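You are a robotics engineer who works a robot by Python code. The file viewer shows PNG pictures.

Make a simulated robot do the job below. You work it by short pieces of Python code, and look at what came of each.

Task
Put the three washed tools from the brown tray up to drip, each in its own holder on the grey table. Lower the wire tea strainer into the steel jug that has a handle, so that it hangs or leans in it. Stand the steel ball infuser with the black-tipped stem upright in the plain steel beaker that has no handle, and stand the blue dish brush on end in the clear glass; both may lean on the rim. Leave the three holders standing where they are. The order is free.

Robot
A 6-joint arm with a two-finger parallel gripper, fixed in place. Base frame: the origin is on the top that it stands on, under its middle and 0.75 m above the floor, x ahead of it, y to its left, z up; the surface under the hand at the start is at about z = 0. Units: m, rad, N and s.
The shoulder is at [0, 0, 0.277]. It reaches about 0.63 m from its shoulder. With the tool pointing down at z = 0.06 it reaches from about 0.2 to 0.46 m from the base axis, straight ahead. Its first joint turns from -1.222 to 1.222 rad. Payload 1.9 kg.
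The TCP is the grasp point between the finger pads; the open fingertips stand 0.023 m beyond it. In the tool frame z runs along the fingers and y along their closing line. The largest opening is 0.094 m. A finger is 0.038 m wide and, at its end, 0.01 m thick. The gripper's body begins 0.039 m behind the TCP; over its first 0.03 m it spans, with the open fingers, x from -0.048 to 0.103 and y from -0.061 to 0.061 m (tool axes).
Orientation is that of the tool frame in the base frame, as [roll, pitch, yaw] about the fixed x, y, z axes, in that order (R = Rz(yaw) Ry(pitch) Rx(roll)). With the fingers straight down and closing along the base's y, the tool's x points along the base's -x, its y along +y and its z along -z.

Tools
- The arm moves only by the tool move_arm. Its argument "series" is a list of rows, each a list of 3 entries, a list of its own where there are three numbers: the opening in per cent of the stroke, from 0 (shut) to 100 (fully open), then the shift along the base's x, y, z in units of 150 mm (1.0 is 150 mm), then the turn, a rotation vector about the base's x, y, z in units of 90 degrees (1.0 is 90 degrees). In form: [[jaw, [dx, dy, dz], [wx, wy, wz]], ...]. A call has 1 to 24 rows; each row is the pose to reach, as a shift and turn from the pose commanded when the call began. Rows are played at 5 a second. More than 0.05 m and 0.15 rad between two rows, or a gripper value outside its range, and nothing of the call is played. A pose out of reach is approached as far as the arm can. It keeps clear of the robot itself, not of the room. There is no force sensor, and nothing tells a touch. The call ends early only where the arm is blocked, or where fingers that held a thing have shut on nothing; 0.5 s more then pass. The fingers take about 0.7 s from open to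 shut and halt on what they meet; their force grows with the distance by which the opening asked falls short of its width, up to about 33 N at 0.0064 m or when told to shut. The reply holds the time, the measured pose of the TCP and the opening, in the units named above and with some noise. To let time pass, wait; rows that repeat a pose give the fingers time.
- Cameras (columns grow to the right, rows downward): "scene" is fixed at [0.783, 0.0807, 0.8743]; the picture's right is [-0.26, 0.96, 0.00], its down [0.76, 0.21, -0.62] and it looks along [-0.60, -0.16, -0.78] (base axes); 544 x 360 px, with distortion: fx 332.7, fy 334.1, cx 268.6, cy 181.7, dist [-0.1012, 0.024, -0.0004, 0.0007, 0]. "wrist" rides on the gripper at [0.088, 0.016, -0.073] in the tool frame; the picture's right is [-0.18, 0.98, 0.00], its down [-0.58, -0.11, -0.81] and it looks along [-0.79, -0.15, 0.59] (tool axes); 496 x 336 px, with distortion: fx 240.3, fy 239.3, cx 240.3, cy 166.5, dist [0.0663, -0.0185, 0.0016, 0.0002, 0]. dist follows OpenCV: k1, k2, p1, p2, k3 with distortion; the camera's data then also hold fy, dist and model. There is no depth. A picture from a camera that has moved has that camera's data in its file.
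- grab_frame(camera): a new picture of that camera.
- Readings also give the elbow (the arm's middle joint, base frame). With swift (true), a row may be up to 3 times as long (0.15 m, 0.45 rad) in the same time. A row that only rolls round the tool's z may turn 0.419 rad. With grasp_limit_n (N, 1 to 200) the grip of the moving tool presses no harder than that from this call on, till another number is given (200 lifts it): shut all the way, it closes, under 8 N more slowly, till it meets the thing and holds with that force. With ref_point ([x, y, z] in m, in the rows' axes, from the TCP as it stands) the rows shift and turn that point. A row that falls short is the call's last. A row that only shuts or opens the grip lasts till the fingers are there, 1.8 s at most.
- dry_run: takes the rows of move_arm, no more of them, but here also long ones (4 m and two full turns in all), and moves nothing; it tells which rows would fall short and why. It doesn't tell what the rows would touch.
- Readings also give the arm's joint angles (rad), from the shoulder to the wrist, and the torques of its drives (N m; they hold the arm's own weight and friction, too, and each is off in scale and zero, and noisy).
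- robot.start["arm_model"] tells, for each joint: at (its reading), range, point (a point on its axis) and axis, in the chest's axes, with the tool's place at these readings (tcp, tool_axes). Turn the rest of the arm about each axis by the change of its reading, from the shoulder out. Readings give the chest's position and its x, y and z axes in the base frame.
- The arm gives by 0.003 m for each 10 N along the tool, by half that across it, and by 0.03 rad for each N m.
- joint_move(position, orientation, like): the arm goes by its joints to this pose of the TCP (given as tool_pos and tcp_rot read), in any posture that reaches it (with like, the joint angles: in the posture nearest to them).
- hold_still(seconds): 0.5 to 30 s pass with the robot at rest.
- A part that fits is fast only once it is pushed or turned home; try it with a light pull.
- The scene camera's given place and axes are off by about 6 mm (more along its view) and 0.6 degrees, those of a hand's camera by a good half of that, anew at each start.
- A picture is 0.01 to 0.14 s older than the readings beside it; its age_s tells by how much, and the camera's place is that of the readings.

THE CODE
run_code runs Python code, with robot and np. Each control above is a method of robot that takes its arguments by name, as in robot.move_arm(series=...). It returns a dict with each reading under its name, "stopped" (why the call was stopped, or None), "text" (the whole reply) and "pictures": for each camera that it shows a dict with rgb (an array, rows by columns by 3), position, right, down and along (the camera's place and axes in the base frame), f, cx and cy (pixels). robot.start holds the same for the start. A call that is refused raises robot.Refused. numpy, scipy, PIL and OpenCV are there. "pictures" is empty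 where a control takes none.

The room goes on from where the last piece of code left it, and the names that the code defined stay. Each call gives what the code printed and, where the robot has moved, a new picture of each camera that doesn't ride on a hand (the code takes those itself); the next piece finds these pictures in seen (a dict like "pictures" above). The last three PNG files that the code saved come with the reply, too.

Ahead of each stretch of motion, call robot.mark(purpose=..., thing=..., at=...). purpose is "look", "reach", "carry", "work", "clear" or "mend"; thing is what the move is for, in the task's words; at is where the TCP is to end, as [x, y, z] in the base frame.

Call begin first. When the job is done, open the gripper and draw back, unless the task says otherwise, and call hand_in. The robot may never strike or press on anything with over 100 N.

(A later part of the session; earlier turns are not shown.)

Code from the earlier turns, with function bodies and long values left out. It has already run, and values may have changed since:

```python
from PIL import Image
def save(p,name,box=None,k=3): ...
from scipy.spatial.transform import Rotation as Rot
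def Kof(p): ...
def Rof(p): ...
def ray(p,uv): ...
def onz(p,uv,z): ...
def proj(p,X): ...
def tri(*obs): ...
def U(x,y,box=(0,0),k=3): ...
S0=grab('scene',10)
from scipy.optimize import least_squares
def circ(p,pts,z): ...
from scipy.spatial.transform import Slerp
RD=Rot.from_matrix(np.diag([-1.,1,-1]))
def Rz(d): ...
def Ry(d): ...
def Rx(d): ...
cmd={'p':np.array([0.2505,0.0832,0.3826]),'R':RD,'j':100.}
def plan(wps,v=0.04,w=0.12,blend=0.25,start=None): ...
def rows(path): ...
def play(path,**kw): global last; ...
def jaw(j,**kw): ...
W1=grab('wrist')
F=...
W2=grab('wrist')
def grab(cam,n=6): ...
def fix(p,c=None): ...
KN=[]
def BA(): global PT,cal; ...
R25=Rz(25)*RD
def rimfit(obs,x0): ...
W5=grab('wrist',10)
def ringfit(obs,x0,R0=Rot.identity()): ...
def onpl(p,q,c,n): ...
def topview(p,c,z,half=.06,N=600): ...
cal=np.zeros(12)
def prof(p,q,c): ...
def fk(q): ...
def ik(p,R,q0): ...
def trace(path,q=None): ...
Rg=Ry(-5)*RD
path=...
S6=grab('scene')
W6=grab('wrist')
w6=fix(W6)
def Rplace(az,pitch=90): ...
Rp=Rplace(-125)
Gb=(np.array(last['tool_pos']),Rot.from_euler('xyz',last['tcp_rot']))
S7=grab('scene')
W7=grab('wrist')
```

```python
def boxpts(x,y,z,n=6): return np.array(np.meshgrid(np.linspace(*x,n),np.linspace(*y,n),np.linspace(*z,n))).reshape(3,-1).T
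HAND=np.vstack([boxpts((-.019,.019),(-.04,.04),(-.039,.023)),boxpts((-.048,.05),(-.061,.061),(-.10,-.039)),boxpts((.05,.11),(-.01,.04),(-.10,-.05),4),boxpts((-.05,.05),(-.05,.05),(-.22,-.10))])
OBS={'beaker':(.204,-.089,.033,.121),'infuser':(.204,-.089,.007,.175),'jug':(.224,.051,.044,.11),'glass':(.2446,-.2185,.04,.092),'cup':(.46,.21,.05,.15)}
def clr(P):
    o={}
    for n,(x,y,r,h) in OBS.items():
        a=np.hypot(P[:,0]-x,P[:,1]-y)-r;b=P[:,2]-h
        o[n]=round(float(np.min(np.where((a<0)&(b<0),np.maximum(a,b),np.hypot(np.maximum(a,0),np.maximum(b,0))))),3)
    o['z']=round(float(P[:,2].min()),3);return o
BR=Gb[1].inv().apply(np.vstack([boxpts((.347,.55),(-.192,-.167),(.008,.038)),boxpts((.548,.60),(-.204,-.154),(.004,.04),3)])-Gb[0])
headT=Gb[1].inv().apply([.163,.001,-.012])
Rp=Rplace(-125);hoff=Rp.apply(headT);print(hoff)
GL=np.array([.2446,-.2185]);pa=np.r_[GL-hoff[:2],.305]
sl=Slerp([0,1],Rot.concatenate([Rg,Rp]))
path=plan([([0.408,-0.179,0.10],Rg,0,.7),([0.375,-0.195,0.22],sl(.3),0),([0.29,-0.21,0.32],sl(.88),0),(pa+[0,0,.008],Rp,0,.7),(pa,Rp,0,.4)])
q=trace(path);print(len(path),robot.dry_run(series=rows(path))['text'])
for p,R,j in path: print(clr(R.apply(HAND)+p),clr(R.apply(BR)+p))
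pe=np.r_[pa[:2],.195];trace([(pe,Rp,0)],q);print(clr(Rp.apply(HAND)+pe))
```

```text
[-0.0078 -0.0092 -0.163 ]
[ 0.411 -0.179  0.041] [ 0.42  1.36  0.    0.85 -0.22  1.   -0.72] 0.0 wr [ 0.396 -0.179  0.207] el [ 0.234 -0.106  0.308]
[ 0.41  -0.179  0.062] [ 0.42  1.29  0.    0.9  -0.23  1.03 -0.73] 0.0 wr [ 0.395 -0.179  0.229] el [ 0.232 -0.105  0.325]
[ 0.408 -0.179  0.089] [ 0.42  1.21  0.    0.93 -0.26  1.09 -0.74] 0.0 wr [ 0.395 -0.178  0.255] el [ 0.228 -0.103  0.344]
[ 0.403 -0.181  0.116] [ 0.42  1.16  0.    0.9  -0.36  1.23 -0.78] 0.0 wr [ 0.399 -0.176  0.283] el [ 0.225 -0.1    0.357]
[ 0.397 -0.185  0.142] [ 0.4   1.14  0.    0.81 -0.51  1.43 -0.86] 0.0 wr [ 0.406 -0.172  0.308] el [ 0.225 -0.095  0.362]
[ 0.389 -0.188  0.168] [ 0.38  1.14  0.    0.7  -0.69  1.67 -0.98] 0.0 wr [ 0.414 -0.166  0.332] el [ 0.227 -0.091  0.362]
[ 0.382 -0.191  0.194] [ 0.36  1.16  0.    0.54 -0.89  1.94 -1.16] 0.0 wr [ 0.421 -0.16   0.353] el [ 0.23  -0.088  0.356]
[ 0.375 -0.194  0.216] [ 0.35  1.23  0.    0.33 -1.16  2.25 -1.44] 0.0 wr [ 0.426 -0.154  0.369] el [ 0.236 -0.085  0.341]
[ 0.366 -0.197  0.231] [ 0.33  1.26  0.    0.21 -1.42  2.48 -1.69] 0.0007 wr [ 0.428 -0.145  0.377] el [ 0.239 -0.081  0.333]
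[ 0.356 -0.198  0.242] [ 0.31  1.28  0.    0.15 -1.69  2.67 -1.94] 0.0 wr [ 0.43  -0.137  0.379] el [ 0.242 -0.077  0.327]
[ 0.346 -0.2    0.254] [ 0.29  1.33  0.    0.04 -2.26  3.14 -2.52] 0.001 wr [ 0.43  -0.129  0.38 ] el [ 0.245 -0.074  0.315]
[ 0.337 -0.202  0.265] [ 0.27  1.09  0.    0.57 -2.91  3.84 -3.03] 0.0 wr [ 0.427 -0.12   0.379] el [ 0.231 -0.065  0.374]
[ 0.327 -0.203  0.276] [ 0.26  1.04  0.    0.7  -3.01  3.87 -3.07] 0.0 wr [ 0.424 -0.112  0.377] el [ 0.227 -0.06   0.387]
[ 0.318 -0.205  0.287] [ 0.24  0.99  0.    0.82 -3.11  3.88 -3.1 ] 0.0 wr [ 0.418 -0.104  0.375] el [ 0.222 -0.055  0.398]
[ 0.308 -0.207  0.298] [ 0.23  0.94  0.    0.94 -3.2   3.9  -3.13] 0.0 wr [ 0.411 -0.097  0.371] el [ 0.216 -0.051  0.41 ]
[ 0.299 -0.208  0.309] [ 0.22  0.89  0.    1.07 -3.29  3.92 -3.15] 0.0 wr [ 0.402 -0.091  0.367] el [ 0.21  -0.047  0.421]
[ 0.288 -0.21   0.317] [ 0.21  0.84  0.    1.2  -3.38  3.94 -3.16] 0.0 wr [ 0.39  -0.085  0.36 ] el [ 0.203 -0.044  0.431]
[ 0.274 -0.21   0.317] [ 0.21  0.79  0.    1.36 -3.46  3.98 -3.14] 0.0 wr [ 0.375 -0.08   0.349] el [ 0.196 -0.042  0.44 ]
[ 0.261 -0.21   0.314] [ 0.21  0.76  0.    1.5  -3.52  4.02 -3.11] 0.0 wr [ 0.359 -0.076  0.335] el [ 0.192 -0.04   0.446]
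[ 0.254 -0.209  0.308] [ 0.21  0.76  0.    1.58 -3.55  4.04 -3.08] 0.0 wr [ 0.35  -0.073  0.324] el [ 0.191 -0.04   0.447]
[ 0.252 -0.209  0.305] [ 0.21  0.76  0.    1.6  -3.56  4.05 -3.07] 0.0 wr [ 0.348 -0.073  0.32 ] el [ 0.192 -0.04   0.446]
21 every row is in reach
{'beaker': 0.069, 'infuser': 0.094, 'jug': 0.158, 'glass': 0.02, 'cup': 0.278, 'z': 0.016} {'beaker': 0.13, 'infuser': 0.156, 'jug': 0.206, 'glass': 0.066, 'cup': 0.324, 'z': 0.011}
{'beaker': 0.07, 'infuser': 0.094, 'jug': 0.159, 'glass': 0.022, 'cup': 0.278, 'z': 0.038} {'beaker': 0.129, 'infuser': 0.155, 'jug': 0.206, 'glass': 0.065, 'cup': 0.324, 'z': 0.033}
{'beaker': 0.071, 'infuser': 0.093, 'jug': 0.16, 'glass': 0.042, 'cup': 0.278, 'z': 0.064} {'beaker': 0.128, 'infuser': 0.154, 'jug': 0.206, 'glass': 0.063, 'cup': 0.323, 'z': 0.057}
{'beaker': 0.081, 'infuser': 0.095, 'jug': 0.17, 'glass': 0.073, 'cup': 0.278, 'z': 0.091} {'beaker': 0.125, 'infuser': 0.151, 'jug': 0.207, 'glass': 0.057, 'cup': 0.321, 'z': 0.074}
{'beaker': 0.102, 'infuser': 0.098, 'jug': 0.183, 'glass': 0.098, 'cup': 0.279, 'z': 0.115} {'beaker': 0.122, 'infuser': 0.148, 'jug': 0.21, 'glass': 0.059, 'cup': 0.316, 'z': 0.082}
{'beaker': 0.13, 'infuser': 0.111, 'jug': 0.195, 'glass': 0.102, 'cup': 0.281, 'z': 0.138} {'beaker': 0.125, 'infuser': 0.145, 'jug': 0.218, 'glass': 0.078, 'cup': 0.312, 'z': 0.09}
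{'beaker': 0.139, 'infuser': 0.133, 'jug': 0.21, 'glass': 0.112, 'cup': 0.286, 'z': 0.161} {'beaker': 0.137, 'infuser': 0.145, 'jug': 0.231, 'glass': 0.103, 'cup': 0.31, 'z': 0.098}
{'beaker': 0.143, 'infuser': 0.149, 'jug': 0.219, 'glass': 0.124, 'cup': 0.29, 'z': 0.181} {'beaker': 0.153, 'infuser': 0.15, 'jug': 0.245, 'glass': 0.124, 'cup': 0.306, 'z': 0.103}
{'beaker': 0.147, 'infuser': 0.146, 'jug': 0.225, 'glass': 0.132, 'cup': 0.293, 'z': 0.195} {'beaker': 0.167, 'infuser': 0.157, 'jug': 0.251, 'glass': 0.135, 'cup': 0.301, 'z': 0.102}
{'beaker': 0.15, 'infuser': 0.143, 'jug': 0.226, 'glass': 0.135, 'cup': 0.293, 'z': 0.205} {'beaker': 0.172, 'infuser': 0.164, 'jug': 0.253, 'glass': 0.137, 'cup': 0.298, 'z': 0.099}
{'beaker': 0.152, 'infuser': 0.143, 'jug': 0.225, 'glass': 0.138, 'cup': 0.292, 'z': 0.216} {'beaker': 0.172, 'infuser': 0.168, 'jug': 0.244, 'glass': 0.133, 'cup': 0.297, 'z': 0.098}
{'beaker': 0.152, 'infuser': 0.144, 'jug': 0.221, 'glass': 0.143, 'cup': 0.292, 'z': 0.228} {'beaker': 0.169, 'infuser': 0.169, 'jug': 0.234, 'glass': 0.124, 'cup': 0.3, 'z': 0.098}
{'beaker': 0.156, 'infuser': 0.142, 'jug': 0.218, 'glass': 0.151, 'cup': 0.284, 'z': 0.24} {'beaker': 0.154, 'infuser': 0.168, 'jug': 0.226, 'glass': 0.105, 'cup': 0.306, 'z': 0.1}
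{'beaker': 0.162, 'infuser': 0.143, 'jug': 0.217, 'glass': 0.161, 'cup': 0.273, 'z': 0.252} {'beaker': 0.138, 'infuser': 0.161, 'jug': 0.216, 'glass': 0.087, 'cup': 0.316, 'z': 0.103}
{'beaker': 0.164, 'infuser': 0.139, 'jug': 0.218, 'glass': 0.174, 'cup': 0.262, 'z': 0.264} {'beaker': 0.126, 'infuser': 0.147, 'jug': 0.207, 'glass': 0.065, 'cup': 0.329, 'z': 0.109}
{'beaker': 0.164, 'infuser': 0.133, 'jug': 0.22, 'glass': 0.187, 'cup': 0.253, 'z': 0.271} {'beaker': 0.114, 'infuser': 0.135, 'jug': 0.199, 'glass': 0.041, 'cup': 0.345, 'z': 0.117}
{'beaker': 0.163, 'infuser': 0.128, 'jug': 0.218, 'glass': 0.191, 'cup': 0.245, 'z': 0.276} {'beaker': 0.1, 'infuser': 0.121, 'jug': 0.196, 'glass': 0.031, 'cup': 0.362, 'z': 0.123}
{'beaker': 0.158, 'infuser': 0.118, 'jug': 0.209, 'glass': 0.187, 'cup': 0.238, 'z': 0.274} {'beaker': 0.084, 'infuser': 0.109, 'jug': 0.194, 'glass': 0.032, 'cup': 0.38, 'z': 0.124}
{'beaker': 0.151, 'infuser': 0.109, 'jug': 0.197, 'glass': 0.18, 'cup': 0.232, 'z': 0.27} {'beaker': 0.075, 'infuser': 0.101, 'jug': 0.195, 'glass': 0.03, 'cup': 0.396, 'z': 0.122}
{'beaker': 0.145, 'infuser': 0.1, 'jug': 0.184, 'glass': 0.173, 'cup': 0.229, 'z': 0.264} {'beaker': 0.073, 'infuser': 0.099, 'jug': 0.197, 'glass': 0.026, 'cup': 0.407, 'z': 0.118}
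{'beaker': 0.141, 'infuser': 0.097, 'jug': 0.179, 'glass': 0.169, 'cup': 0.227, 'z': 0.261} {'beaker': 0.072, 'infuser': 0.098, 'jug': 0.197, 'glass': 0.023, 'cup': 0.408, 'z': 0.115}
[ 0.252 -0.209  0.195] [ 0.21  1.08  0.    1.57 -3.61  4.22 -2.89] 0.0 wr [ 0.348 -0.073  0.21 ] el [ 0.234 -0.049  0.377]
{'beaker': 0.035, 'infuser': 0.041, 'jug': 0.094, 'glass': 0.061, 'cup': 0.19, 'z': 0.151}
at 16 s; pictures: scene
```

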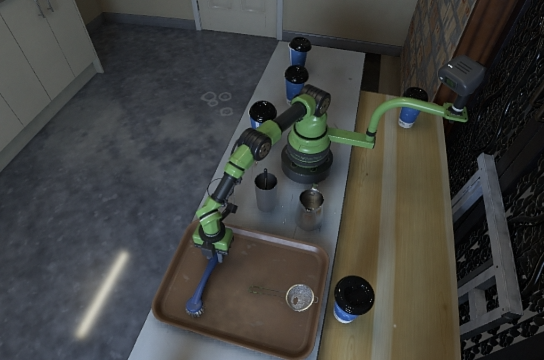

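```python
def YP(y,p): return Rz(y)*Ry(p)*Rg
Rp=YP(56,90);hoff=Rp.apply(headT);pa=np.r_[GL-hoff[:2],.302]
path=plan([([0.408,-0.179,0.095],Rg,0,.7),([0.36,-0.19,0.19],YP(35,15),0),([0.315,-0.205,0.275],YP(56,50),0),([0.268,-0.21,0.315],YP(56,84),0),(pa,Rp,0,.5)])
q=trace(path);print(len(path),robot.dry_run(series=rows(path))['text'])
for p,R,j in path: print(min(clr(R.apply(HAND)+p).values()),min(clr(R.apply(BR)+p).values()))
pe=np.r_[pa[:2],.195];trace([(pe,Rp,0)],q);print(clr(Rp.apply(HAND)+pe))
```

```text
[ 0.411 -0.179  0.041] [ 0.42  1.36  0.    0.85 -0.22  1.   -0.72] 0.0 wr [ 0.396 -0.179  0.207] el [ 0.234 -0.106  0.308]
[ 0.41  -0.179  0.062] [ 0.42  1.29  0.    0.9  -0.23  1.02 -0.73] 0.0 wr [ 0.395 -0.179  0.228] el [ 0.232 -0.105  0.325]
[ 0.407 -0.179  0.087] [ 0.43  1.22  0.    0.94 -0.25  1.07 -0.76] 0.0 wr [ 0.394 -0.179  0.253] el [ 0.228 -0.104  0.344]
[ 0.401 -0.181  0.107] [ 0.43  1.16  0.    0.95 -0.29  1.15 -0.84] 0.0 wr [ 0.393 -0.18   0.274] el [ 0.224 -0.102  0.358]
[ 0.393 -0.182  0.124] [ 0.43  1.12  0.    0.96 -0.35  1.23 -0.95] 0.0 wr [ 0.392 -0.18   0.291] el [ 0.22  -0.101  0.368]
[ 0.385 -0.184  0.141] [ 0.43  1.07  0.    0.97 -0.41  1.31 -1.07] 0.0 wr [ 0.39  -0.179  0.308] el [ 0.216 -0.099  0.378]
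[ 0.377 -0.186  0.157] [ 0.43  1.03  0.    0.98 -0.48  1.39 -1.19] 0.0 wr [ 0.388 -0.178  0.324] el [ 0.213 -0.097  0.388]
[ 0.368 -0.188  0.174] [ 0.43  0.99  0.    0.99 -0.54  1.46 -1.31] 0.0 wr [ 0.386 -0.176  0.339] el [ 0.209 -0.095  0.397]
[ 0.36 -0.19  0.19] [ 0.42  0.96  0.    0.99 -0.62  1.54 -1.41] 0.0 wr [ 0.385 -0.171  0.354] el [ 0.205 -0.091  0.406]
[ 0.353 -0.192  0.204] [ 0.4   0.93  0.    0.99 -0.73  1.61 -1.47] 0.0 wr [ 0.387 -0.162  0.365] el [ 0.204 -0.086  0.412]
[ 0.345 -0.195  0.218] [ 0.37  0.9   0.    1.   -0.86  1.68 -1.52] 0.0 wr [ 0.388 -0.151  0.373] el [ 0.203 -0.079  0.417]
[ 0.338 -0.197  0.232] [ 0.35  0.88  0.    1.02 -0.98  1.73 -1.56] 0.0 wr [ 0.389 -0.14   0.38 ] el [ 0.201 -0.072  0.423]
[ 0.33  -0.2    0.246] [ 0.32  0.85  0.    1.06 -1.09  1.78 -1.6 ] 0.0 wr [ 0.388 -0.129  0.386] el [ 0.199 -0.066  0.429]
[ 0.323 -0.202  0.26 ] [ 0.3   0.82  0.    1.1  -1.2   1.82 -1.64] 0.0 wr [ 0.385 -0.118  0.39 ] el [ 0.195 -0.06   0.436]
[ 0.315 -0.204  0.272] [ 0.28  0.79  0.    1.15 -1.31  1.85 -1.66] 0.0 wr [ 0.382 -0.108  0.391] el [ 0.192 -0.054  0.442]
[ 0.307 -0.206  0.282] [ 0.25  0.77  0.    1.21 -1.43  1.89 -1.65] 0.0 wr [ 0.379 -0.099  0.387] el [ 0.19  -0.049  0.445]
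[ 0.298 -0.207  0.29 ] [ 0.24  0.76  0.    1.27 -1.55  1.95 -1.63] 0.0 wr [ 0.377 -0.09   0.379] el [ 0.19  -0.045  0.447]
[ 0.289 -0.208  0.298] [ 0.22  0.75  0.    1.33 -1.67  2.01 -1.62] 0.0 wr [ 0.373 -0.083  0.37 ] el [ 0.189 -0.042  0.449]
[ 0.279 -0.209  0.305] [ 0.21  0.75  0.    1.4  -1.79  2.08 -1.61] 0.0 wr [ 0.368 -0.078  0.36 ] el [ 0.188 -0.04   0.45 ]
[ 0.27  -0.21   0.311] [ 0.2   0.74  0.    1.47 -1.9   2.15 -1.6 ] 0.0 wr [ 0.361 -0.075  0.349] el [ 0.188 -0.039  0.45 ]
[ 0.262 -0.21   0.309] [ 0.2   0.75  0.    1.54 -1.96  2.19 -1.56] 0.0 wr [ 0.354 -0.073  0.334] el [ 0.189 -0.039  0.449]
[ 0.255 -0.209  0.304] [ 0.2   0.76  0.    1.6  -1.99  2.2  -1.51] 0.0 wr [ 0.348 -0.072  0.321] el [ 0.191 -0.039  0.447]
[ 0.252 -0.209  0.302] [ 0.2   0.76  0.    1.62 -2.01  2.21 -1.49] 0.0 wr [ 0.345 -0.071  0.316] el [ 0.191 -0.04   0.447]
23 every row is in reach
0.016 0.011
0.022 0.032
0.039 0.056
0.061 0.056
0.082 0.049
0.088 0.049
0.085 0.058
0.086 0.073
0.092 0.091
0.101 0.103
0.112 0.106
0.12 0.105
0.128 0.105
0.13 0.107
0.131 0.099
0.127 0.084
0.122 0.063
0.118 0.038
0.116 0.023
0.113 0.027
0.106 0.026
0.097 0.022
0.093 0.02
[ 0.252 -0.209  0.195] [ 0.2   1.07  0.    1.59 -1.87  2.05 -1.13] 0.0 wr [ 0.345 -0.071  0.209] el [ 0.233 -0.048  0.378]
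{'beaker': 0.034, 'infuser': 0.039, 'jug': 0.091, 'glass': 0.061, 'cup': 0.191, 'z': 0.151}
at 16 s; pictures: scene
```

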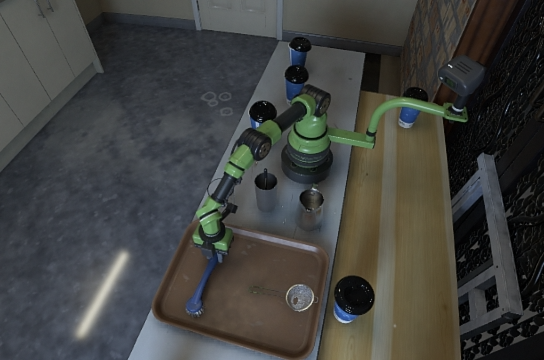

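```python
path=plan([([0.408,-0.179,0.095],Rg,0,.7),([0.36,-0.19,0.20],YP(35,15),0),([0.315,-0.205,0.29],YP(56,50),0),([0.268,-0.21,0.322],YP(56,84),0),(pa,Rp,0,.5)])
print(len(path))
robot.mark(purpose='carry',thing='blue dish brush',at=[float(pa[0]),float(pa[1]),0.198])
play(path,grasp_limit_n=32)
S8=grab('scene');W8=grab('wrist'); save(W8,'w.png',None,2); save(S8,'s.png',(160,80,340,240),7)
```

```text
23
STOPPED time_s: 18.3
tool_pos: [0.3758, -0.1865, 0.1662]
tcp_rot: [-3.127, -0.083, -2.732]
grip_width: 0.0
joint angles: [0.433, 1.019, 0.0, 0.963, -0.487, 1.428, -1.222]
joint torques: [-0.43, -9.51, -0.61, -3.97, 0.0, 0.19, -0.06]
elbow: [0.2095, -0.0975, 0.3922]
joints allow a turn about the tool's z of: [4.189, -1.745]
chest position: [0.0001, -0.0006, 0.2769]
chest axes: [[1.0, 0.0, 0.0], [0.0, 1.0, 0.0], [0.0, 0.0, 1.0]]
stopped in row 8: the held thing left the tool; the commanded pose is now the measured one
at 18 s; pictures: scene, w.png, s.png
```

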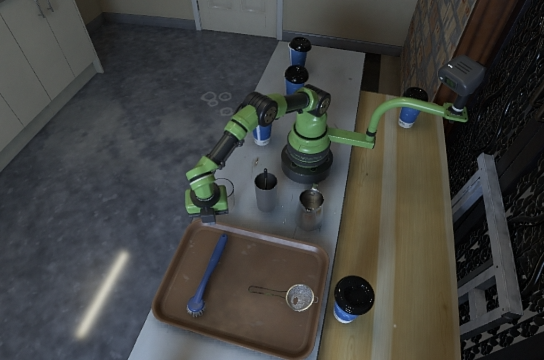

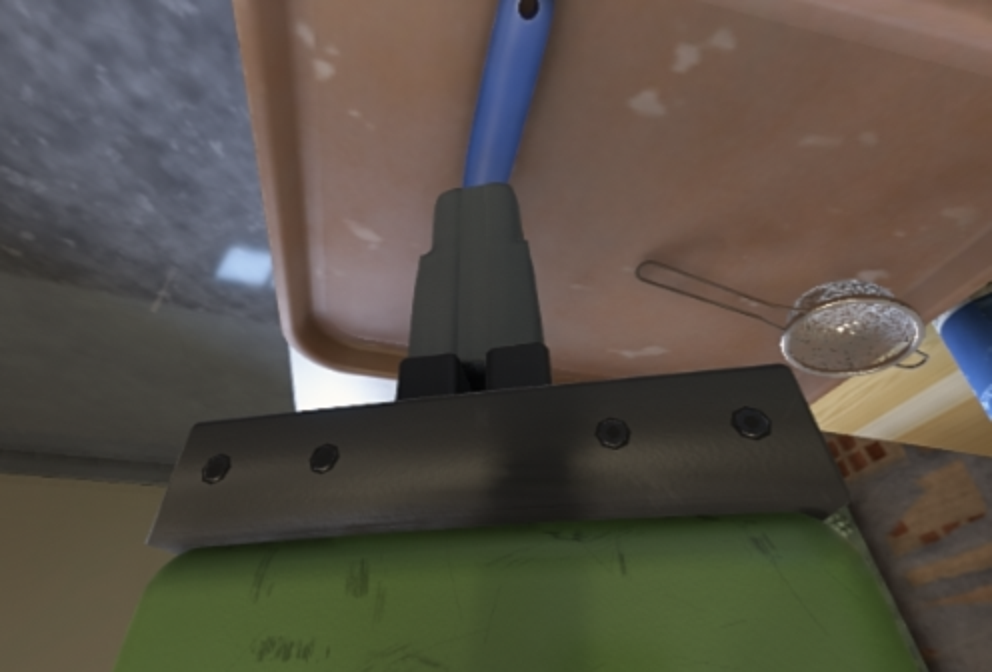

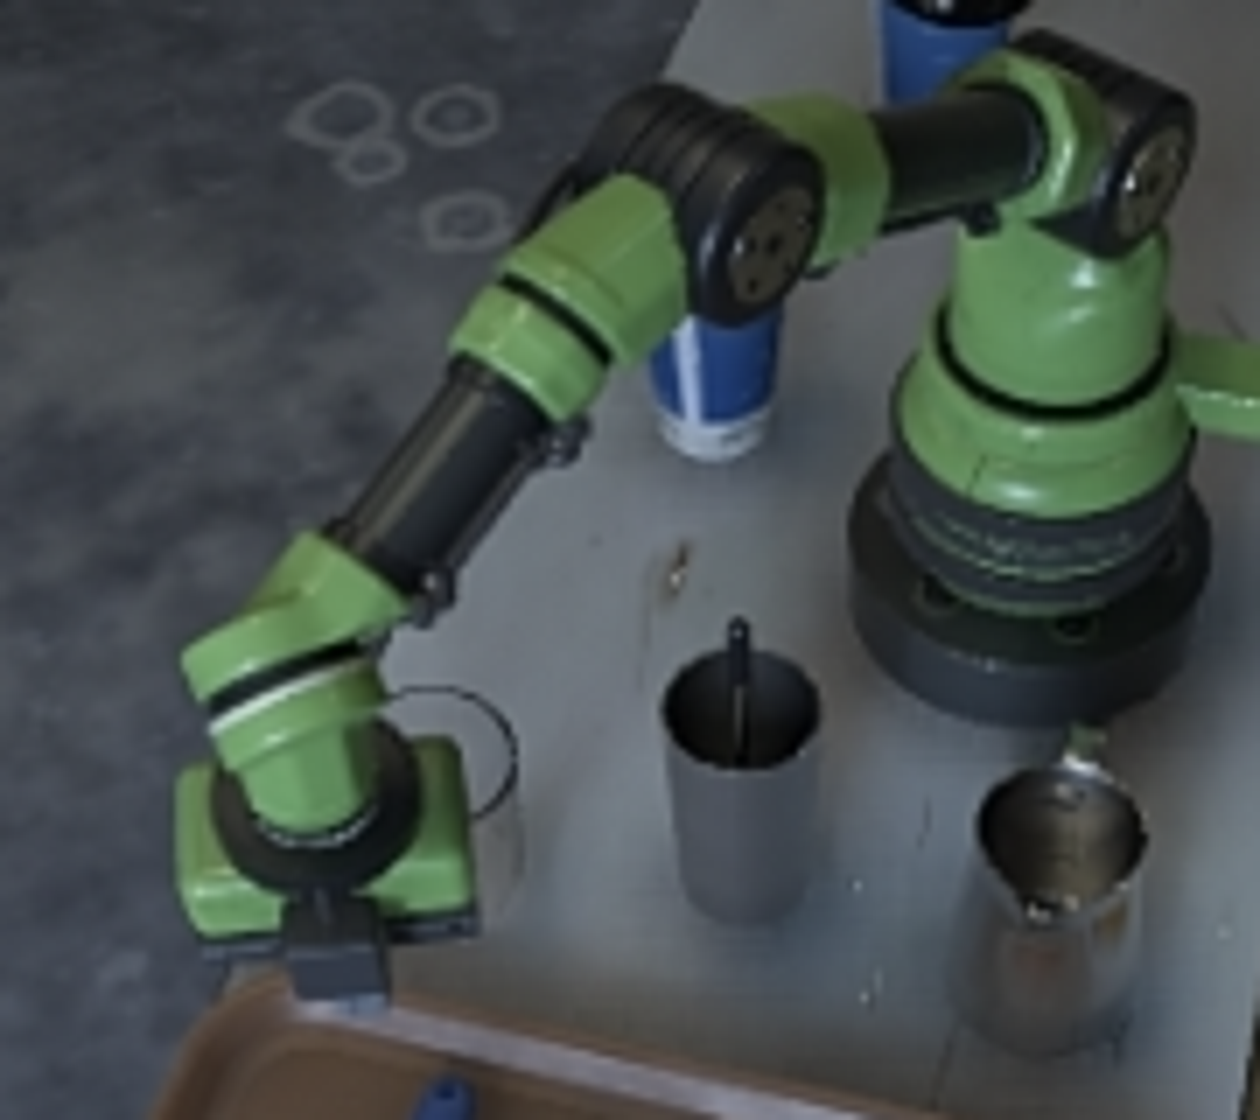

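```python
cmd.update(p=np.array(last['tool_pos']),R=Rot.from_euler('xyz',last['tcp_rot']),j=0.)
S8=grab('scene',10)
Image.fromarray(np.hstack([p['rgb'][220:330,175:240] for p in (S0,S7,S8)])).resize((195*8,880),Image.BICUBIC).save('s.png')
def bright(p,g=.6): return (255*(p['rgb']/255.)**g).astype(np.uint8)
save(bright(W7),'w.png',(150,0,330,210),6); save(bright(W6),'w2.png',(120,70,370,215),6)
```

```text
at 18 s; pictures: s.png, w.png, w2.png
```

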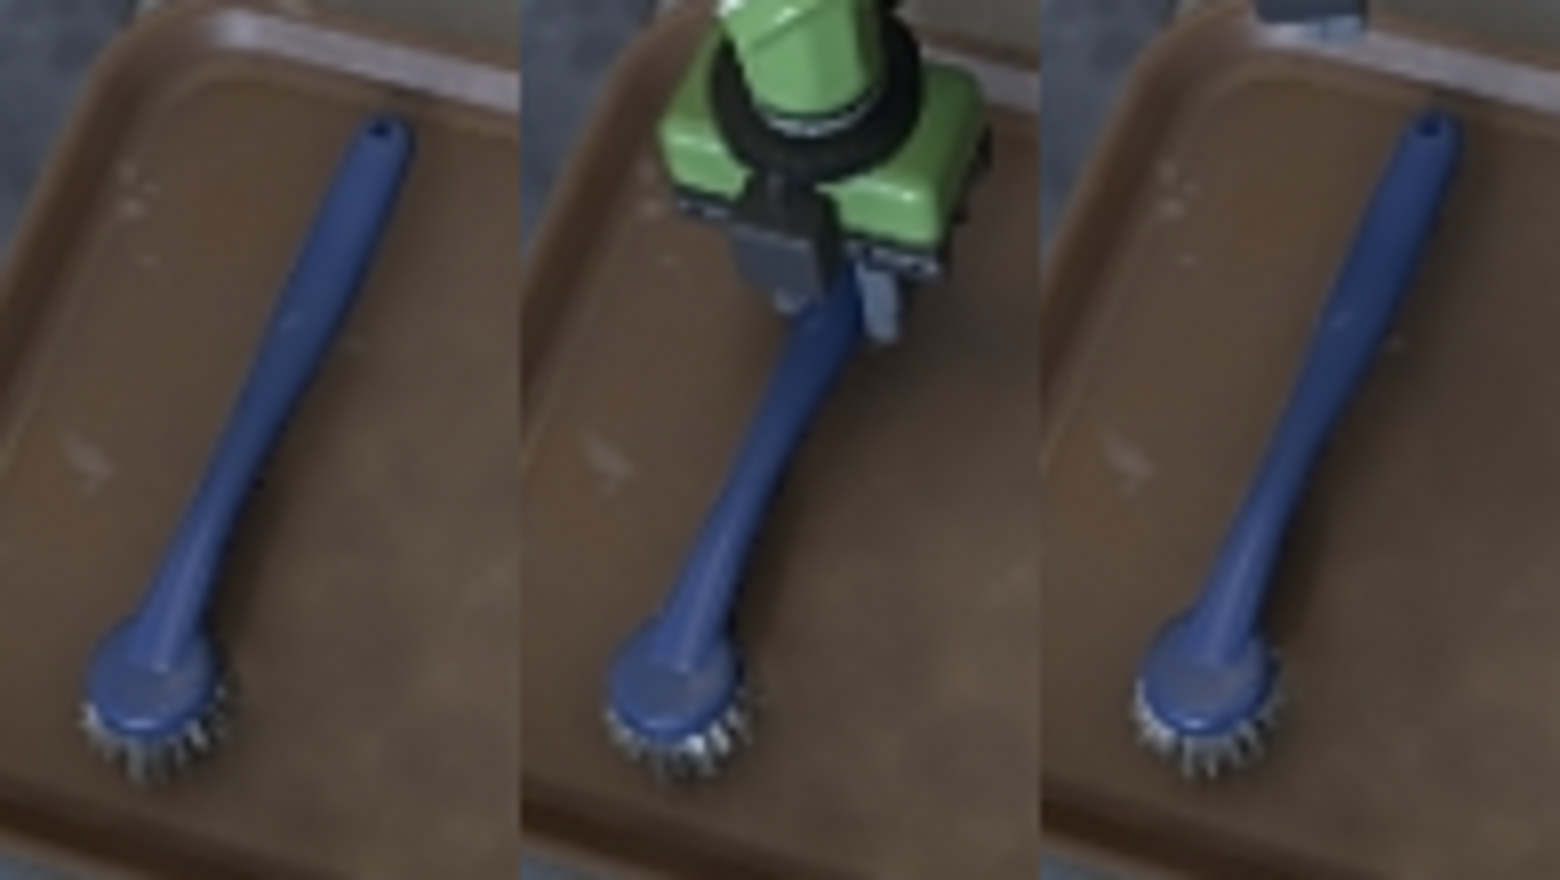

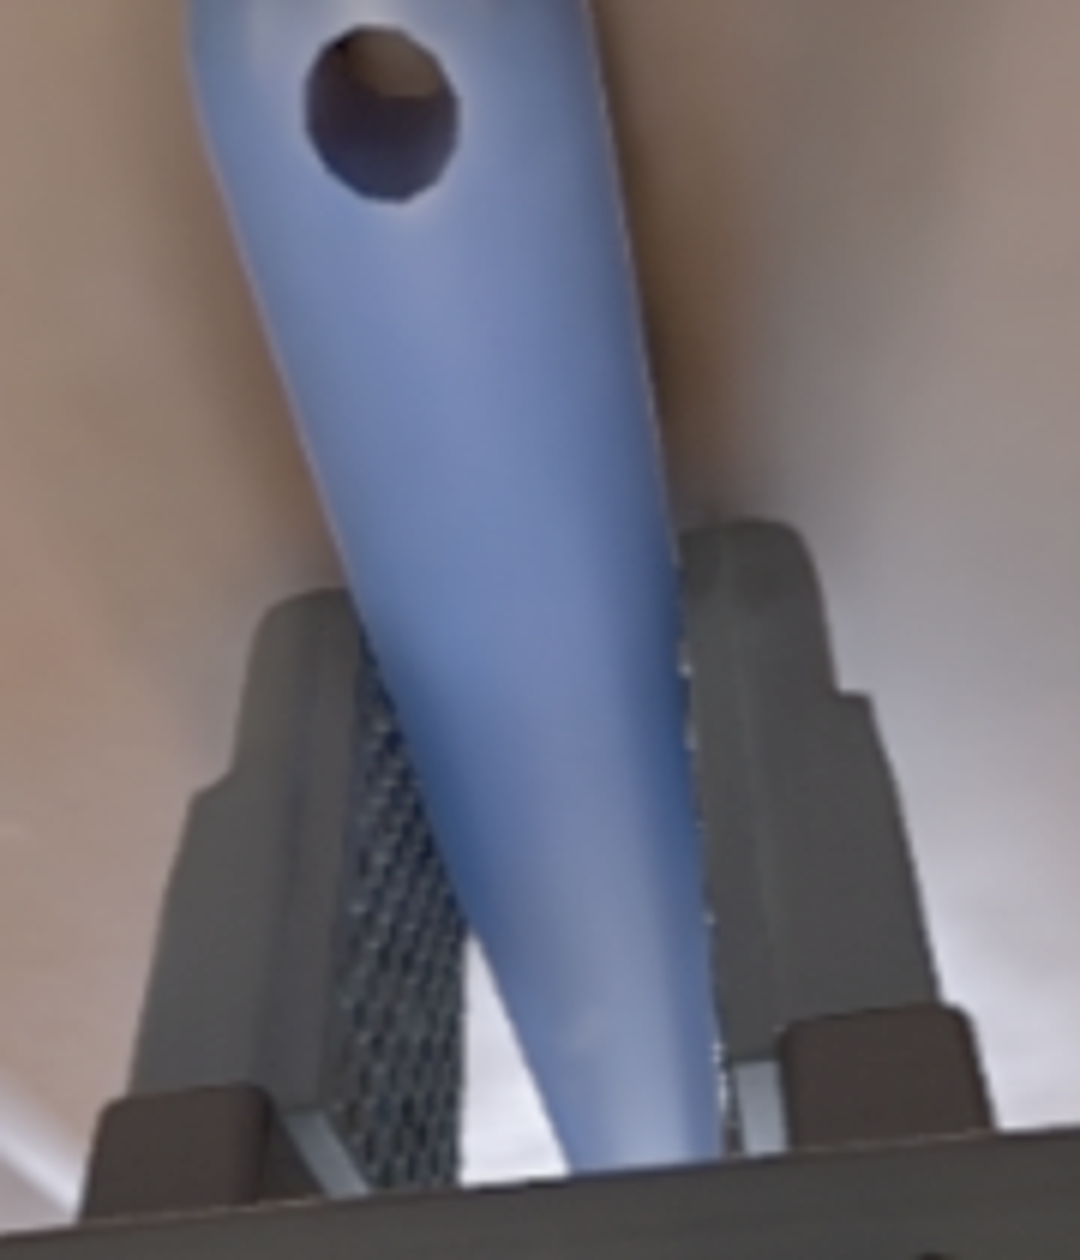

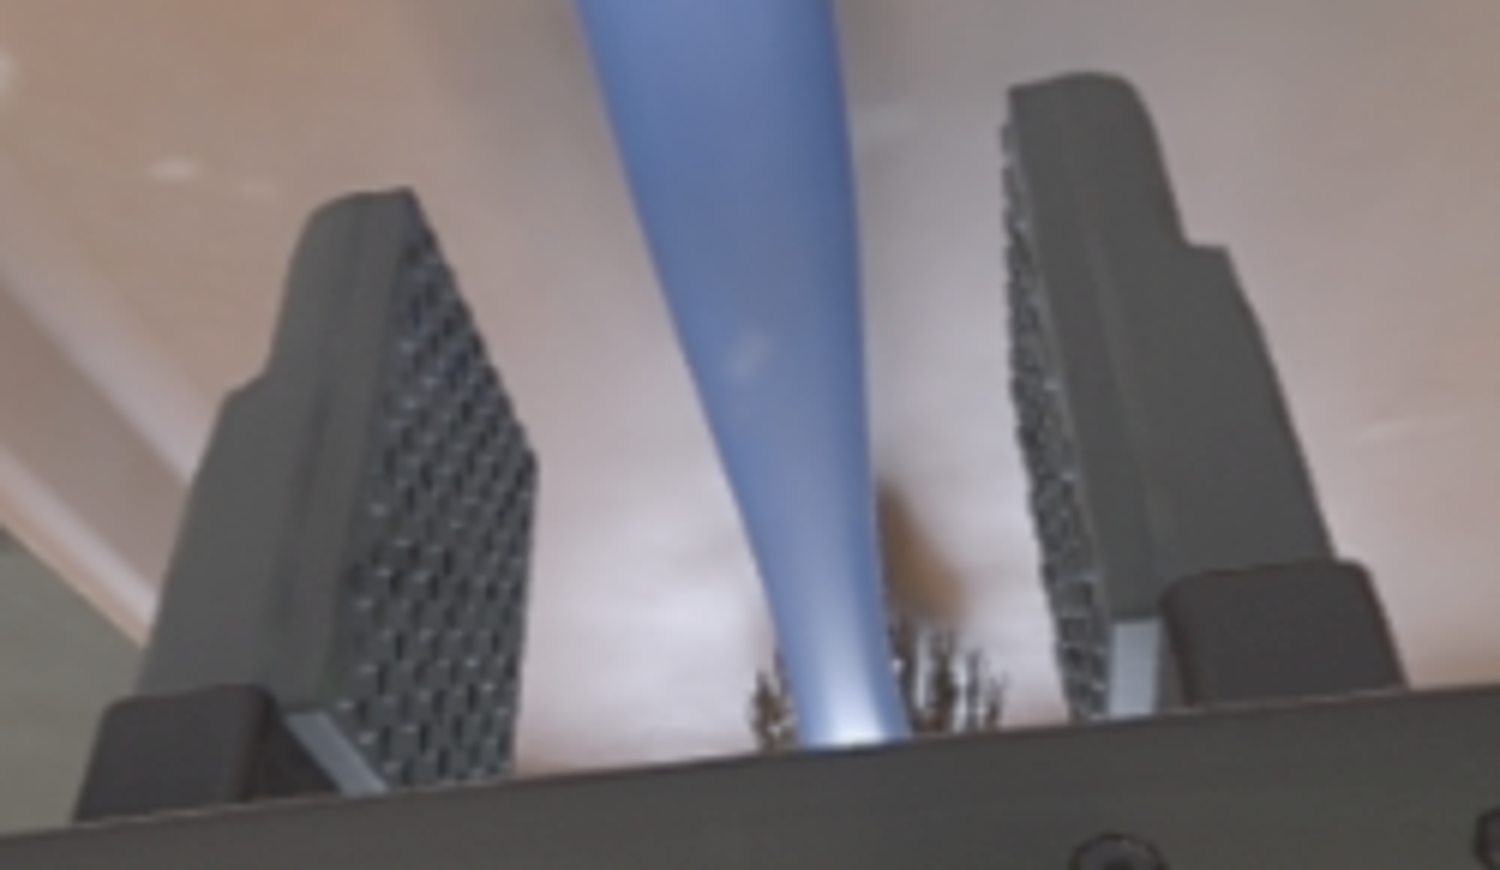

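```python
Bf=(120,70)
T0=(np.array(robot.start['tool_pos']),Rot.from_euler('xyz',robot.start['tcp_rot']))
# nominal camera in tool frame
r=[robot.grab_frame(camera='wrist') for _ in range(6)]
print(r[0].keys())
Rt=Rot.from_euler('xyz',last['tcp_rot']);pt=np.array(last['tool_pos'])
CT=dict(W8);CT['position']=np.array([.088,.016,-.073]);M=Rt.inv().as_matrix()@Rof(W8);CT['right'],CT['down'],CT['along']=M.T
print(Rt.inv().apply(W8['position']-pt),M.T)
near=[(-.0943,U(438,324)),(.0943,U(1014,230)),(-.0423,U(582,302)),(.0423,U(847,258)),(-.0482,U(410,187,Bf,6)),(.0482,U(1010,88,Bf,6)),(-.0094,U(679,286)),(.0094,U(744,276))]
far=[(-.0943,U(525,457)),(-.0423,U(641,436)),(-.0482,U(540,465,Bf,6)),(.0943,U(990,385))]
for nm,c in (('nominal',np.zeros(12)),('cal',cal)):
  for obs in (near,far):
    o=least_squares(lambda x:np.concatenate([proj(fix(CT,c),[x[0],x[1]+w/2+np.sign(w)*x[3],x[2]])[0]-uv for w,uv in obs]+[[x[3]*200]]),[.019,0,.023,0]);print(nm,o.x,np.round(o.fun,1))
B7=(150,0)
print('hole',tri((fix(S0),F['hole'][0][1]),(fix(W7),U(381,113,B7,6)),(fix(W5),U(422,376))))
print('spot',tri((fix(S0),F['brushspot'][0][1]),(fix(W7),U(585,1030,B7,6)),(fix(W6),U(735,387))))
for n,q in [('stain3',(187,240)),('stain4',(270,271)),('strend',(845,310))]: print(n,tri((fix(S0),F[n][0][1]),(fix(W7),U(*q,(0,0),2))))
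```

```text
dict_keys(['stopped', 'text', 'taken', 'pictures'])
[ 0.0862  0.0161 -0.0732] [[-0.1842  0.9829  0.0003]
 [-0.5829 -0.109  -0.8052]
 [-0.7914 -0.1485  0.593 ]]
nominal [0.0147 0.0002 0.0276 0.001 ] [ 0.3 -0.7  0.9  0.1  0.1 -0.5 -0.6  0.4  0.3 -0.  -0.3  0.8 -0.8  0.   0.  -0.2  0.2]
nominal [-0.0208  0.0005  0.0274  0.0008] [-0.2 -1.8  0.3  0.3 -0.4 -1.2  0.3  2.5  0.2]
cal [ 0.0148 -0.0026  0.0223  0.001 ] [ 0.2 -0.3  0.7 -0.2  0.1 -0.3 -0.6  0.2  0.3  0.2 -0.3  0.6 -0.7  0.1  0.1 -0.2  0.2]
cal [-0.0209 -0.0023  0.0225  0.001 ] [-0.2 -1.5  0.4  0.4 -0.4 -1.1  0.3  2.   0.2]
hole (array([ 0.3575, -0.1798,  0.0212]), [array([0.1, 0.1]), array([-3.1, -2.3]), array([0.4, 0.6])])
spot (array([ 0.4411, -0.182 ,  0.0309]), [array([0., 0.]), array([-0.8, -0.1]), array([0.6, 0.1])])
stain3 (array([ 0.405 , -0.2618,  0.0076]), [array([-0.1, -0.1]), array([ 0.8, -0.1])])
stain4 (array([ 0.4225, -0.2478,  0.007 ]), [array([-0.1, -0.1]), array([ 0.6, -0.2])])
strend (array([ 0.4849, -0.0613,  0.0074]), [array([-0.1,  0. ]), array([ 0.5, -0.2])])
at 18 s; pictures: none, as the robot has not moved
```

```python
KN[:]=[(CT,uv,[.018,w/2+np.sign(w)*.001,.023],2.5) for w,uv in near]+[(CT,uv,[-.018,w/2+np.sign(w)*.001,.023],3.5) for w,uv in far]
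F['stain3']+=[(W7,U(187,240,(0,0),2)),(W8,U(323,69,(0,0),2))];F['stain4']+=[(W7,U(270,271,(0,0),2)),(W8,U(355,113,(0,0),2))];F['strend']+=[(W7,U(845,310,(0,0),2)),(W8,U(640,266,(0,0),2))]
BA()
def blue(p,x0,x1,v):
    r=p['rgb'][v].astype(float);m=(r[:,2]-r[:,0])[x0:x1];i=np.where(m>8)[0]
    return None if len(i)<2 else (i[0]+x0-.5,i[-1]+x0+.5)
for p,x0,x1,vs in ((W2,80,195,range(5,160,15)),(W1,110,190,range(5,100,15))):
    for v in vs:
        e=blue(p,x0,x1,v);print(onpl(fix(p),((e[0]+e[1])/2,v),np.array([0,-.179,0]),np.array([0,1,0])))
for v in range(5,190,20):
    e=blue(W6,190,280,v);a,b=[onz(fix(W6),(u,v),.014+v*.0001) for u in e];print((a+b)/2,b[1]-a[1])
for v in range(240,305,8):
    print([onz(fix(p),(np.mean(blue(p,180,235,v)),v),.024) for p in (S0,S8)])
for v in range(10,90,15): print('w8',onz(fix(W8),(np.mean(blue(W8,220,290,v)),v),.014+v*.00012))
```

```text
cal [ 0.0002  0.0013 -0.0002  0.0052 -0.0038  0.0007 -0.0027  0.002  -0.003  -0.0004  0.0049  0.0053] floor [0.0038 0.0888] cost 138.93218707752735 187
tip [ 0.393  -0.0794  0.1721]
strend [ 0.4813 -0.0609  0.0059]
hook [0.4818 0.1216 0.0478]
stain3 [ 0.4044 -0.2621  0.004 ]
stain4 [ 0.422  -0.2473  0.0039]
stain5 [ 0.4319 -0.1647  0.0037]
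brushspot [ 0.4406 -0.1815  0.0282]
hole [ 0.3564 -0.1801  0.0183]
rimstain [ 0.3175 -0.2283  0.0245]
stain6 [ 0.4965 -0.24    0.0035]
stain2 [ 0.5606 -0.0093  0.0037]
ball3 [ 0.2043 -0.0899  0.1536]
ball0 [ 0.3912 -0.0784  0.0254]
speck [ 0.2518 -0.021  -0.0016]
speck2 [0.1775 0.1264 0.0006]
speck3 [ 0.1956 -0.039   0.0003]
[ 0.369  -0.179   0.0123]
[ 0.38   -0.179   0.0127]
[ 0.3917 -0.179   0.0141]
[ 0.4044 -0.179   0.0155]
[ 0.4179 -0.179   0.018 ]
[ 0.4333 -0.179   0.0197]
[ 0.4489 -0.179   0.0235]
[ 0.466  -0.179   0.0277]
[ 0.4848 -0.179   0.0322]
[ 0.5079 -0.179   0.035 ]
[ 0.5355 -0.179   0.037 ]
[ 0.3869 -0.179   0.0158]
[ 0.3999 -0.179   0.0172]
[ 0.4141 -0.179   0.0188]
[ 0.429  -0.179   0.0218]
[ 0.4452 -0.179   0.025 ]
[ 0.4629 -0.179   0.0285]
[ 0.4823 -0.179   0.0323]
[ 0.3688 -0.179   0.0145] 0.024076719962459442
[ 0.3767 -0.179   0.0165] 0.024422107295284823
[ 0.3857 -0.1787  0.0185] 0.02434513883115466
[ 0.3961 -0.1785  0.0205] 0.02430308355725161
[ 0.4081 -0.1785  0.0225] 0.024879162000448818
[ 0.4223 -0.1786  0.0245] 0.02435168654151257
[ 0.4365 -0.1925  0.0265] 0.051302379057351716
[ 0.4604 -0.179   0.0285] 0.02169103780695128
[ 0.4847 -0.1885  0.0305] 0.035727306533597486
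[ 0.5181 -0.1921  0.0325] 0.051751559915917095
[array([ 0.373 , -0.1766,  0.024 ]), array([ 0.3722, -0.1738,  0.024 ])]
[array([ 0.3993, -0.176 ,  0.024 ]), array([ 0.3982, -0.1718,  0.024 ])]
[array([ 0.4253, -0.1767,  0.024 ]), array([ 0.4246, -0.174 ,  0.024 ])]
[array([ 0.4506, -0.1775,  0.024 ]), array([ 0.4498, -0.1749,  0.024 ])]
[array([ 0.4759, -0.1809,  0.024 ]), array([ 0.4744, -0.1757,  0.024 ])]
[array([ 0.4998, -0.1816,  0.024 ]), array([ 0.4987, -0.1777,  0.024 ])]
[array([ 0.523 , -0.1823,  0.024 ]), array([ 0.5219, -0.1785,  0.024 ])]
[array([ 0.5461, -0.1843,  0.024 ]), array([ 0.5446, -0.1792,  0.024 ])]
[array([ 0.5667, -0.18  ,  0.024 ]), array([ 0.5657, -0.1762,  0.024 ])]
w8 [ 0.3602 -0.1781  0.0152]
w8 [ 0.3709 -0.1776  0.017 ]
w8 [ 0.3828 -0.178   0.0188]
w8 [ 0.3955 -0.1778  0.0206]
w8 [ 0.4094 -0.1777  0.0224]
w8 [ 0.4248 -0.1775  0.0242]
at 18 s; pictures: none, as the robot has not moved
```

```python
Rg=Ry(-23)*RD
path=plan([([0.43,-0.178,0.125],Rz(3)*Ry(-15)*RD,48),([0.465,-0.176,0.08],Rg,48,.8),([0.475,-0.176,0.038],Rg,45,.45)])
q=trace(path);print(len(path),robot.dry_run(series=rows(path))['text'])
print([min(clr(R.apply(HAND)+p).values()) for p,R,j in path])
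robot.mark(purpose='mend',thing='blue dish brush',at=[0.475,-0.176,0.038])
play(path)
S9=grab('scene');W9=grab('wrist'); save(bright(W9,.8),'w.png',None,2); save(S9,'s.png',(140,160,300,340),6)
```

```text
[ 0.379 -0.186  0.164] [ 0.43  1.02  0.    0.97 -0.46  1.39 -1.19] 0.0 wr [ 0.388 -0.179  0.33 ] el [ 0.211 -0.098  0.391]
[ 0.388 -0.185  0.157] [ 0.44  1.04  0.    0.97 -0.39  1.32 -1.13] 0.0 wr [ 0.388 -0.181  0.324] el [ 0.212 -0.099  0.387]
[ 0.4   -0.183  0.148] [ 0.44  1.06  0.    0.98 -0.3   1.22 -1.04] 0.0 wr [ 0.388 -0.182  0.314] el [ 0.214 -0.1    0.383]
[ 0.412 -0.181  0.138] [ 0.44  1.07  0.    0.99 -0.21  1.11 -0.95] 0.0 wr [ 0.387 -0.182  0.303] el [ 0.216 -0.101  0.378]
[ 0.425 -0.179  0.128] [ 0.44  1.1   0.    1.   -0.12  0.99 -0.88] 0.0 wr [ 0.388 -0.181  0.29 ] el [ 0.218 -0.102  0.372]
[ 0.44  -0.178  0.111] [ 0.43  1.16  0.    0.97 -0.03  0.87 -0.83] 0.0 wr [ 0.391 -0.179  0.271] el [ 0.223 -0.102  0.358]
[ 0.456 -0.177  0.09 ] [ 0.42  1.24  0.    0.91  0.04  0.78 -0.8 ] 0.0 wr [ 0.397 -0.177  0.247] el [ 0.23  -0.103  0.337]
[ 0.466 -0.176  0.071] [ 0.41  1.33  0.    0.82  0.07  0.75 -0.79] 0.0 wr [ 0.402 -0.176  0.225] el [ 0.234 -0.103  0.315]
[ 0.471 -0.176  0.055] [ 0.41  1.4   0.    0.73  0.06  0.76 -0.78] 0.0 wr [ 0.406 -0.176  0.208] el [ 0.237 -0.103  0.296]
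[ 0.474 -0.176  0.043] [ 0.41  1.47  0.    0.64  0.05  0.78 -0.78] 0.0 wr [ 0.409 -0.176  0.196] el [ 0.238 -0.102  0.279]
[ 0.475 -0.176  0.038] [ 0.41  1.49  0.    0.6   0.04  0.8  -0.78] 0.0 wr [ 0.41  -0.176  0.192] el [ 0.238 -0.102  0.272]
11 every row is in reach
[0.091, 0.097, 0.097, 0.081, 0.065, 0.053, 0.055, 0.043, 0.026, 0.014, 0.009]
time_s: 21.0
tool_pos: [0.4762, -0.1759, 0.038]
tcp_rot: [3.14, 0.401, 3.139]
grip_width: 0.0421
joint angles: [0.405, 1.499, 0.0, 0.59, 0.031, 0.808, -0.771]
joint torques: [-0.14, -10.45, -0.52, -4.52, 0.16, -0.12, 0.03]
elbow: [0.2386, -0.1009, 0.2712]
joints allow a turn about the tool's z of: [3.665, -2.094]
chest position: [0.0001, -0.0006, 0.2769]
chest axes: [[1.0, 0.0, 0.0], [0.0, 1.0, 0.0], [0.0, 0.0, 1.0]]
err [0.0012 0.0001 0.    ] [ 0.0015  0.0004 -0.002 ]
at 21 s; pictures: scene, w.png, s.png
```

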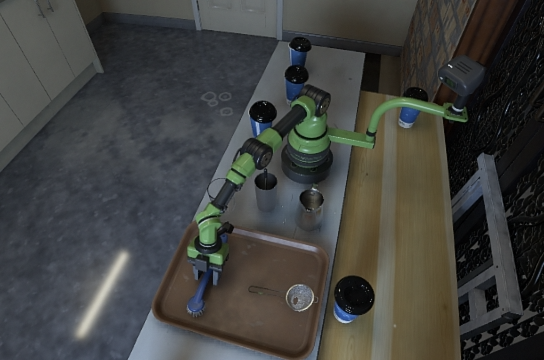

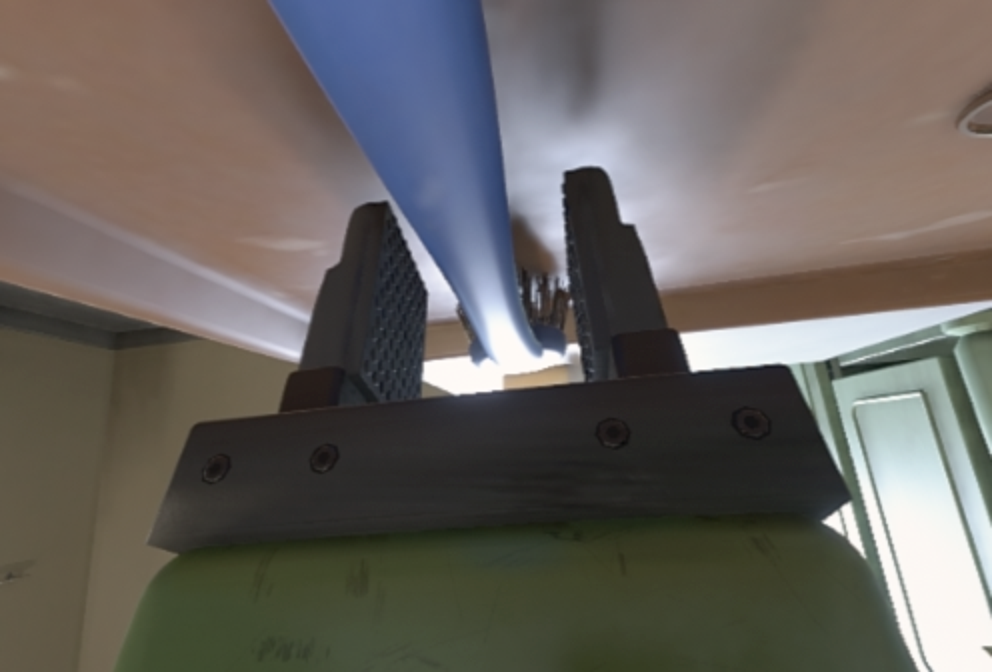

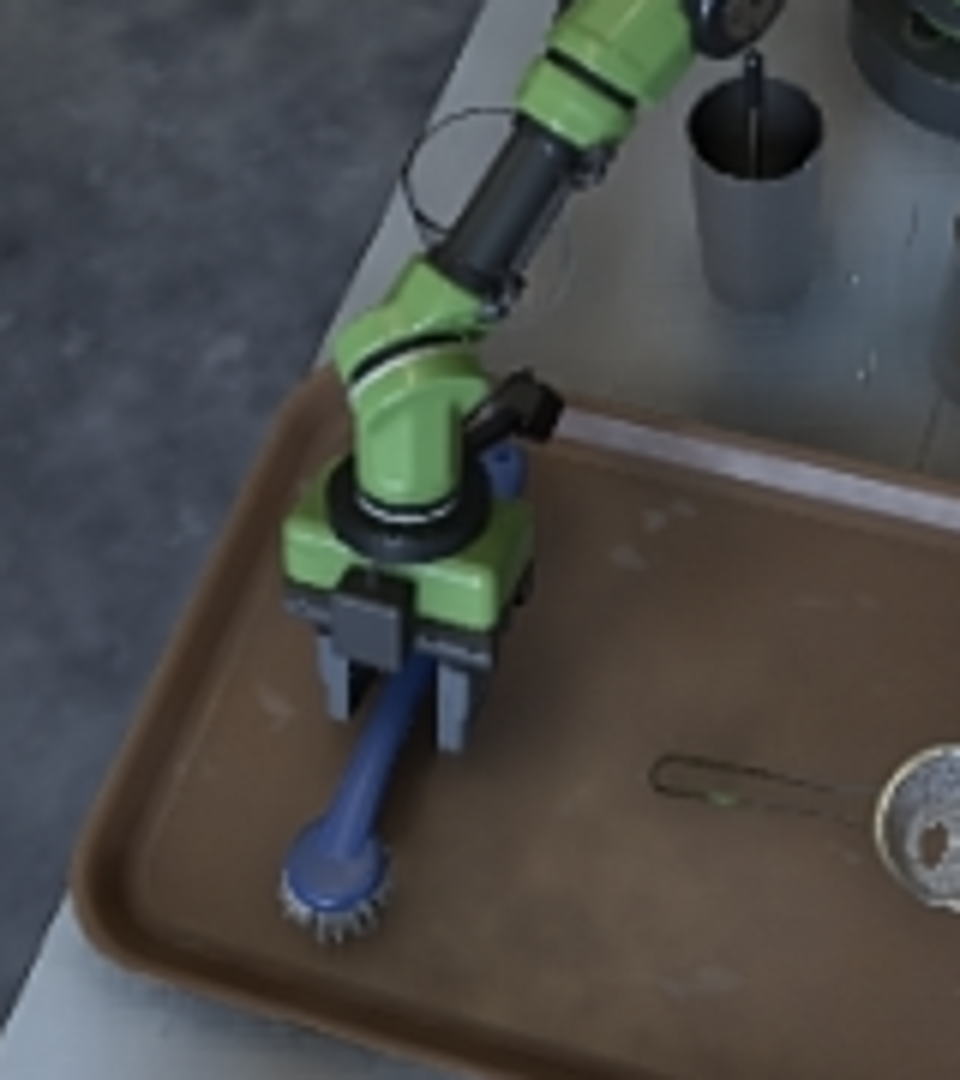

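```python
jaw(0,grasp_limit_n=18)
Gb=(np.array(last['tool_pos']),Rot.from_euler('xyz',last['tcp_rot']))
S10=grab('scene');W10=grab('wrist')
robot.mark(purpose='carry',thing='blue dish brush',at=[0.253,-0.206,0.135])
play(plan([([0.462,-0.177,0.085],Rg,0,.5)]))
S11=grab('scene');W11=grab('wrist')
save(np.hstack([bright(W10,.8),bright(W11,.8)]),'w.png',None,2); save(np.hstack([S10['rgb'][160:340,140:300],S11['rgb'][160:340,140:300]]),'s.png',None,5)
```

```text
time_s: 22.4
tool_pos: [0.4762, -0.1758, 0.0379]
tcp_rot: [3.14, 0.401, 3.139]
grip_width: 0.0192
joint angles: [0.405, 1.499, 0.0, 0.59, 0.031, 0.808, -0.771]
joint torques: [-0.08, -10.83, -0.56, -4.3, 0.15, -0.16, -0.01]
elbow: [0.2386, -0.1009, 0.2712]
joints allow a turn about the tool's z of: [3.665, -2.094]
chest position: [0.0001, -0.0006, 0.2769]
chest axes: [[1.0, 0.0, 0.0], [0.0, 1.0, 0.0], [0.0, 0.0, 1.0]]
err [ 0.0012  0.0002 -0.0001] [ 0.0015  0.0004 -0.002 ]
time_s: 23.9
tool_pos: [0.4619, -0.178, 0.0858]
tcp_rot: [3.141, 0.401, 3.14]
grip_width: 0.0192
joint angles: [0.422, 1.265, 0.0, 0.894, 0.084, 0.733, -0.803]
joint torques: [-0.28, -11.45, -0.73, -3.95, 0.23, -0.32, 0.03]
elbow: [0.2333, -0.1038, 0.329]
joints allow a turn about the tool's z of: [3.84, -2.094]
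chest position: [0.0001, -0.0006, 0.2769]
chest axes: [[1.0, 0.0, 0.0], [0.0, 1.0, 0.0], [0.0, 0.0, 1.0]]
err [-0.0001 -0.001   0.0008] [ 0.0005  0.0004 -0.0014]
at 24 s; pictures: scene, w.png, s.png
```

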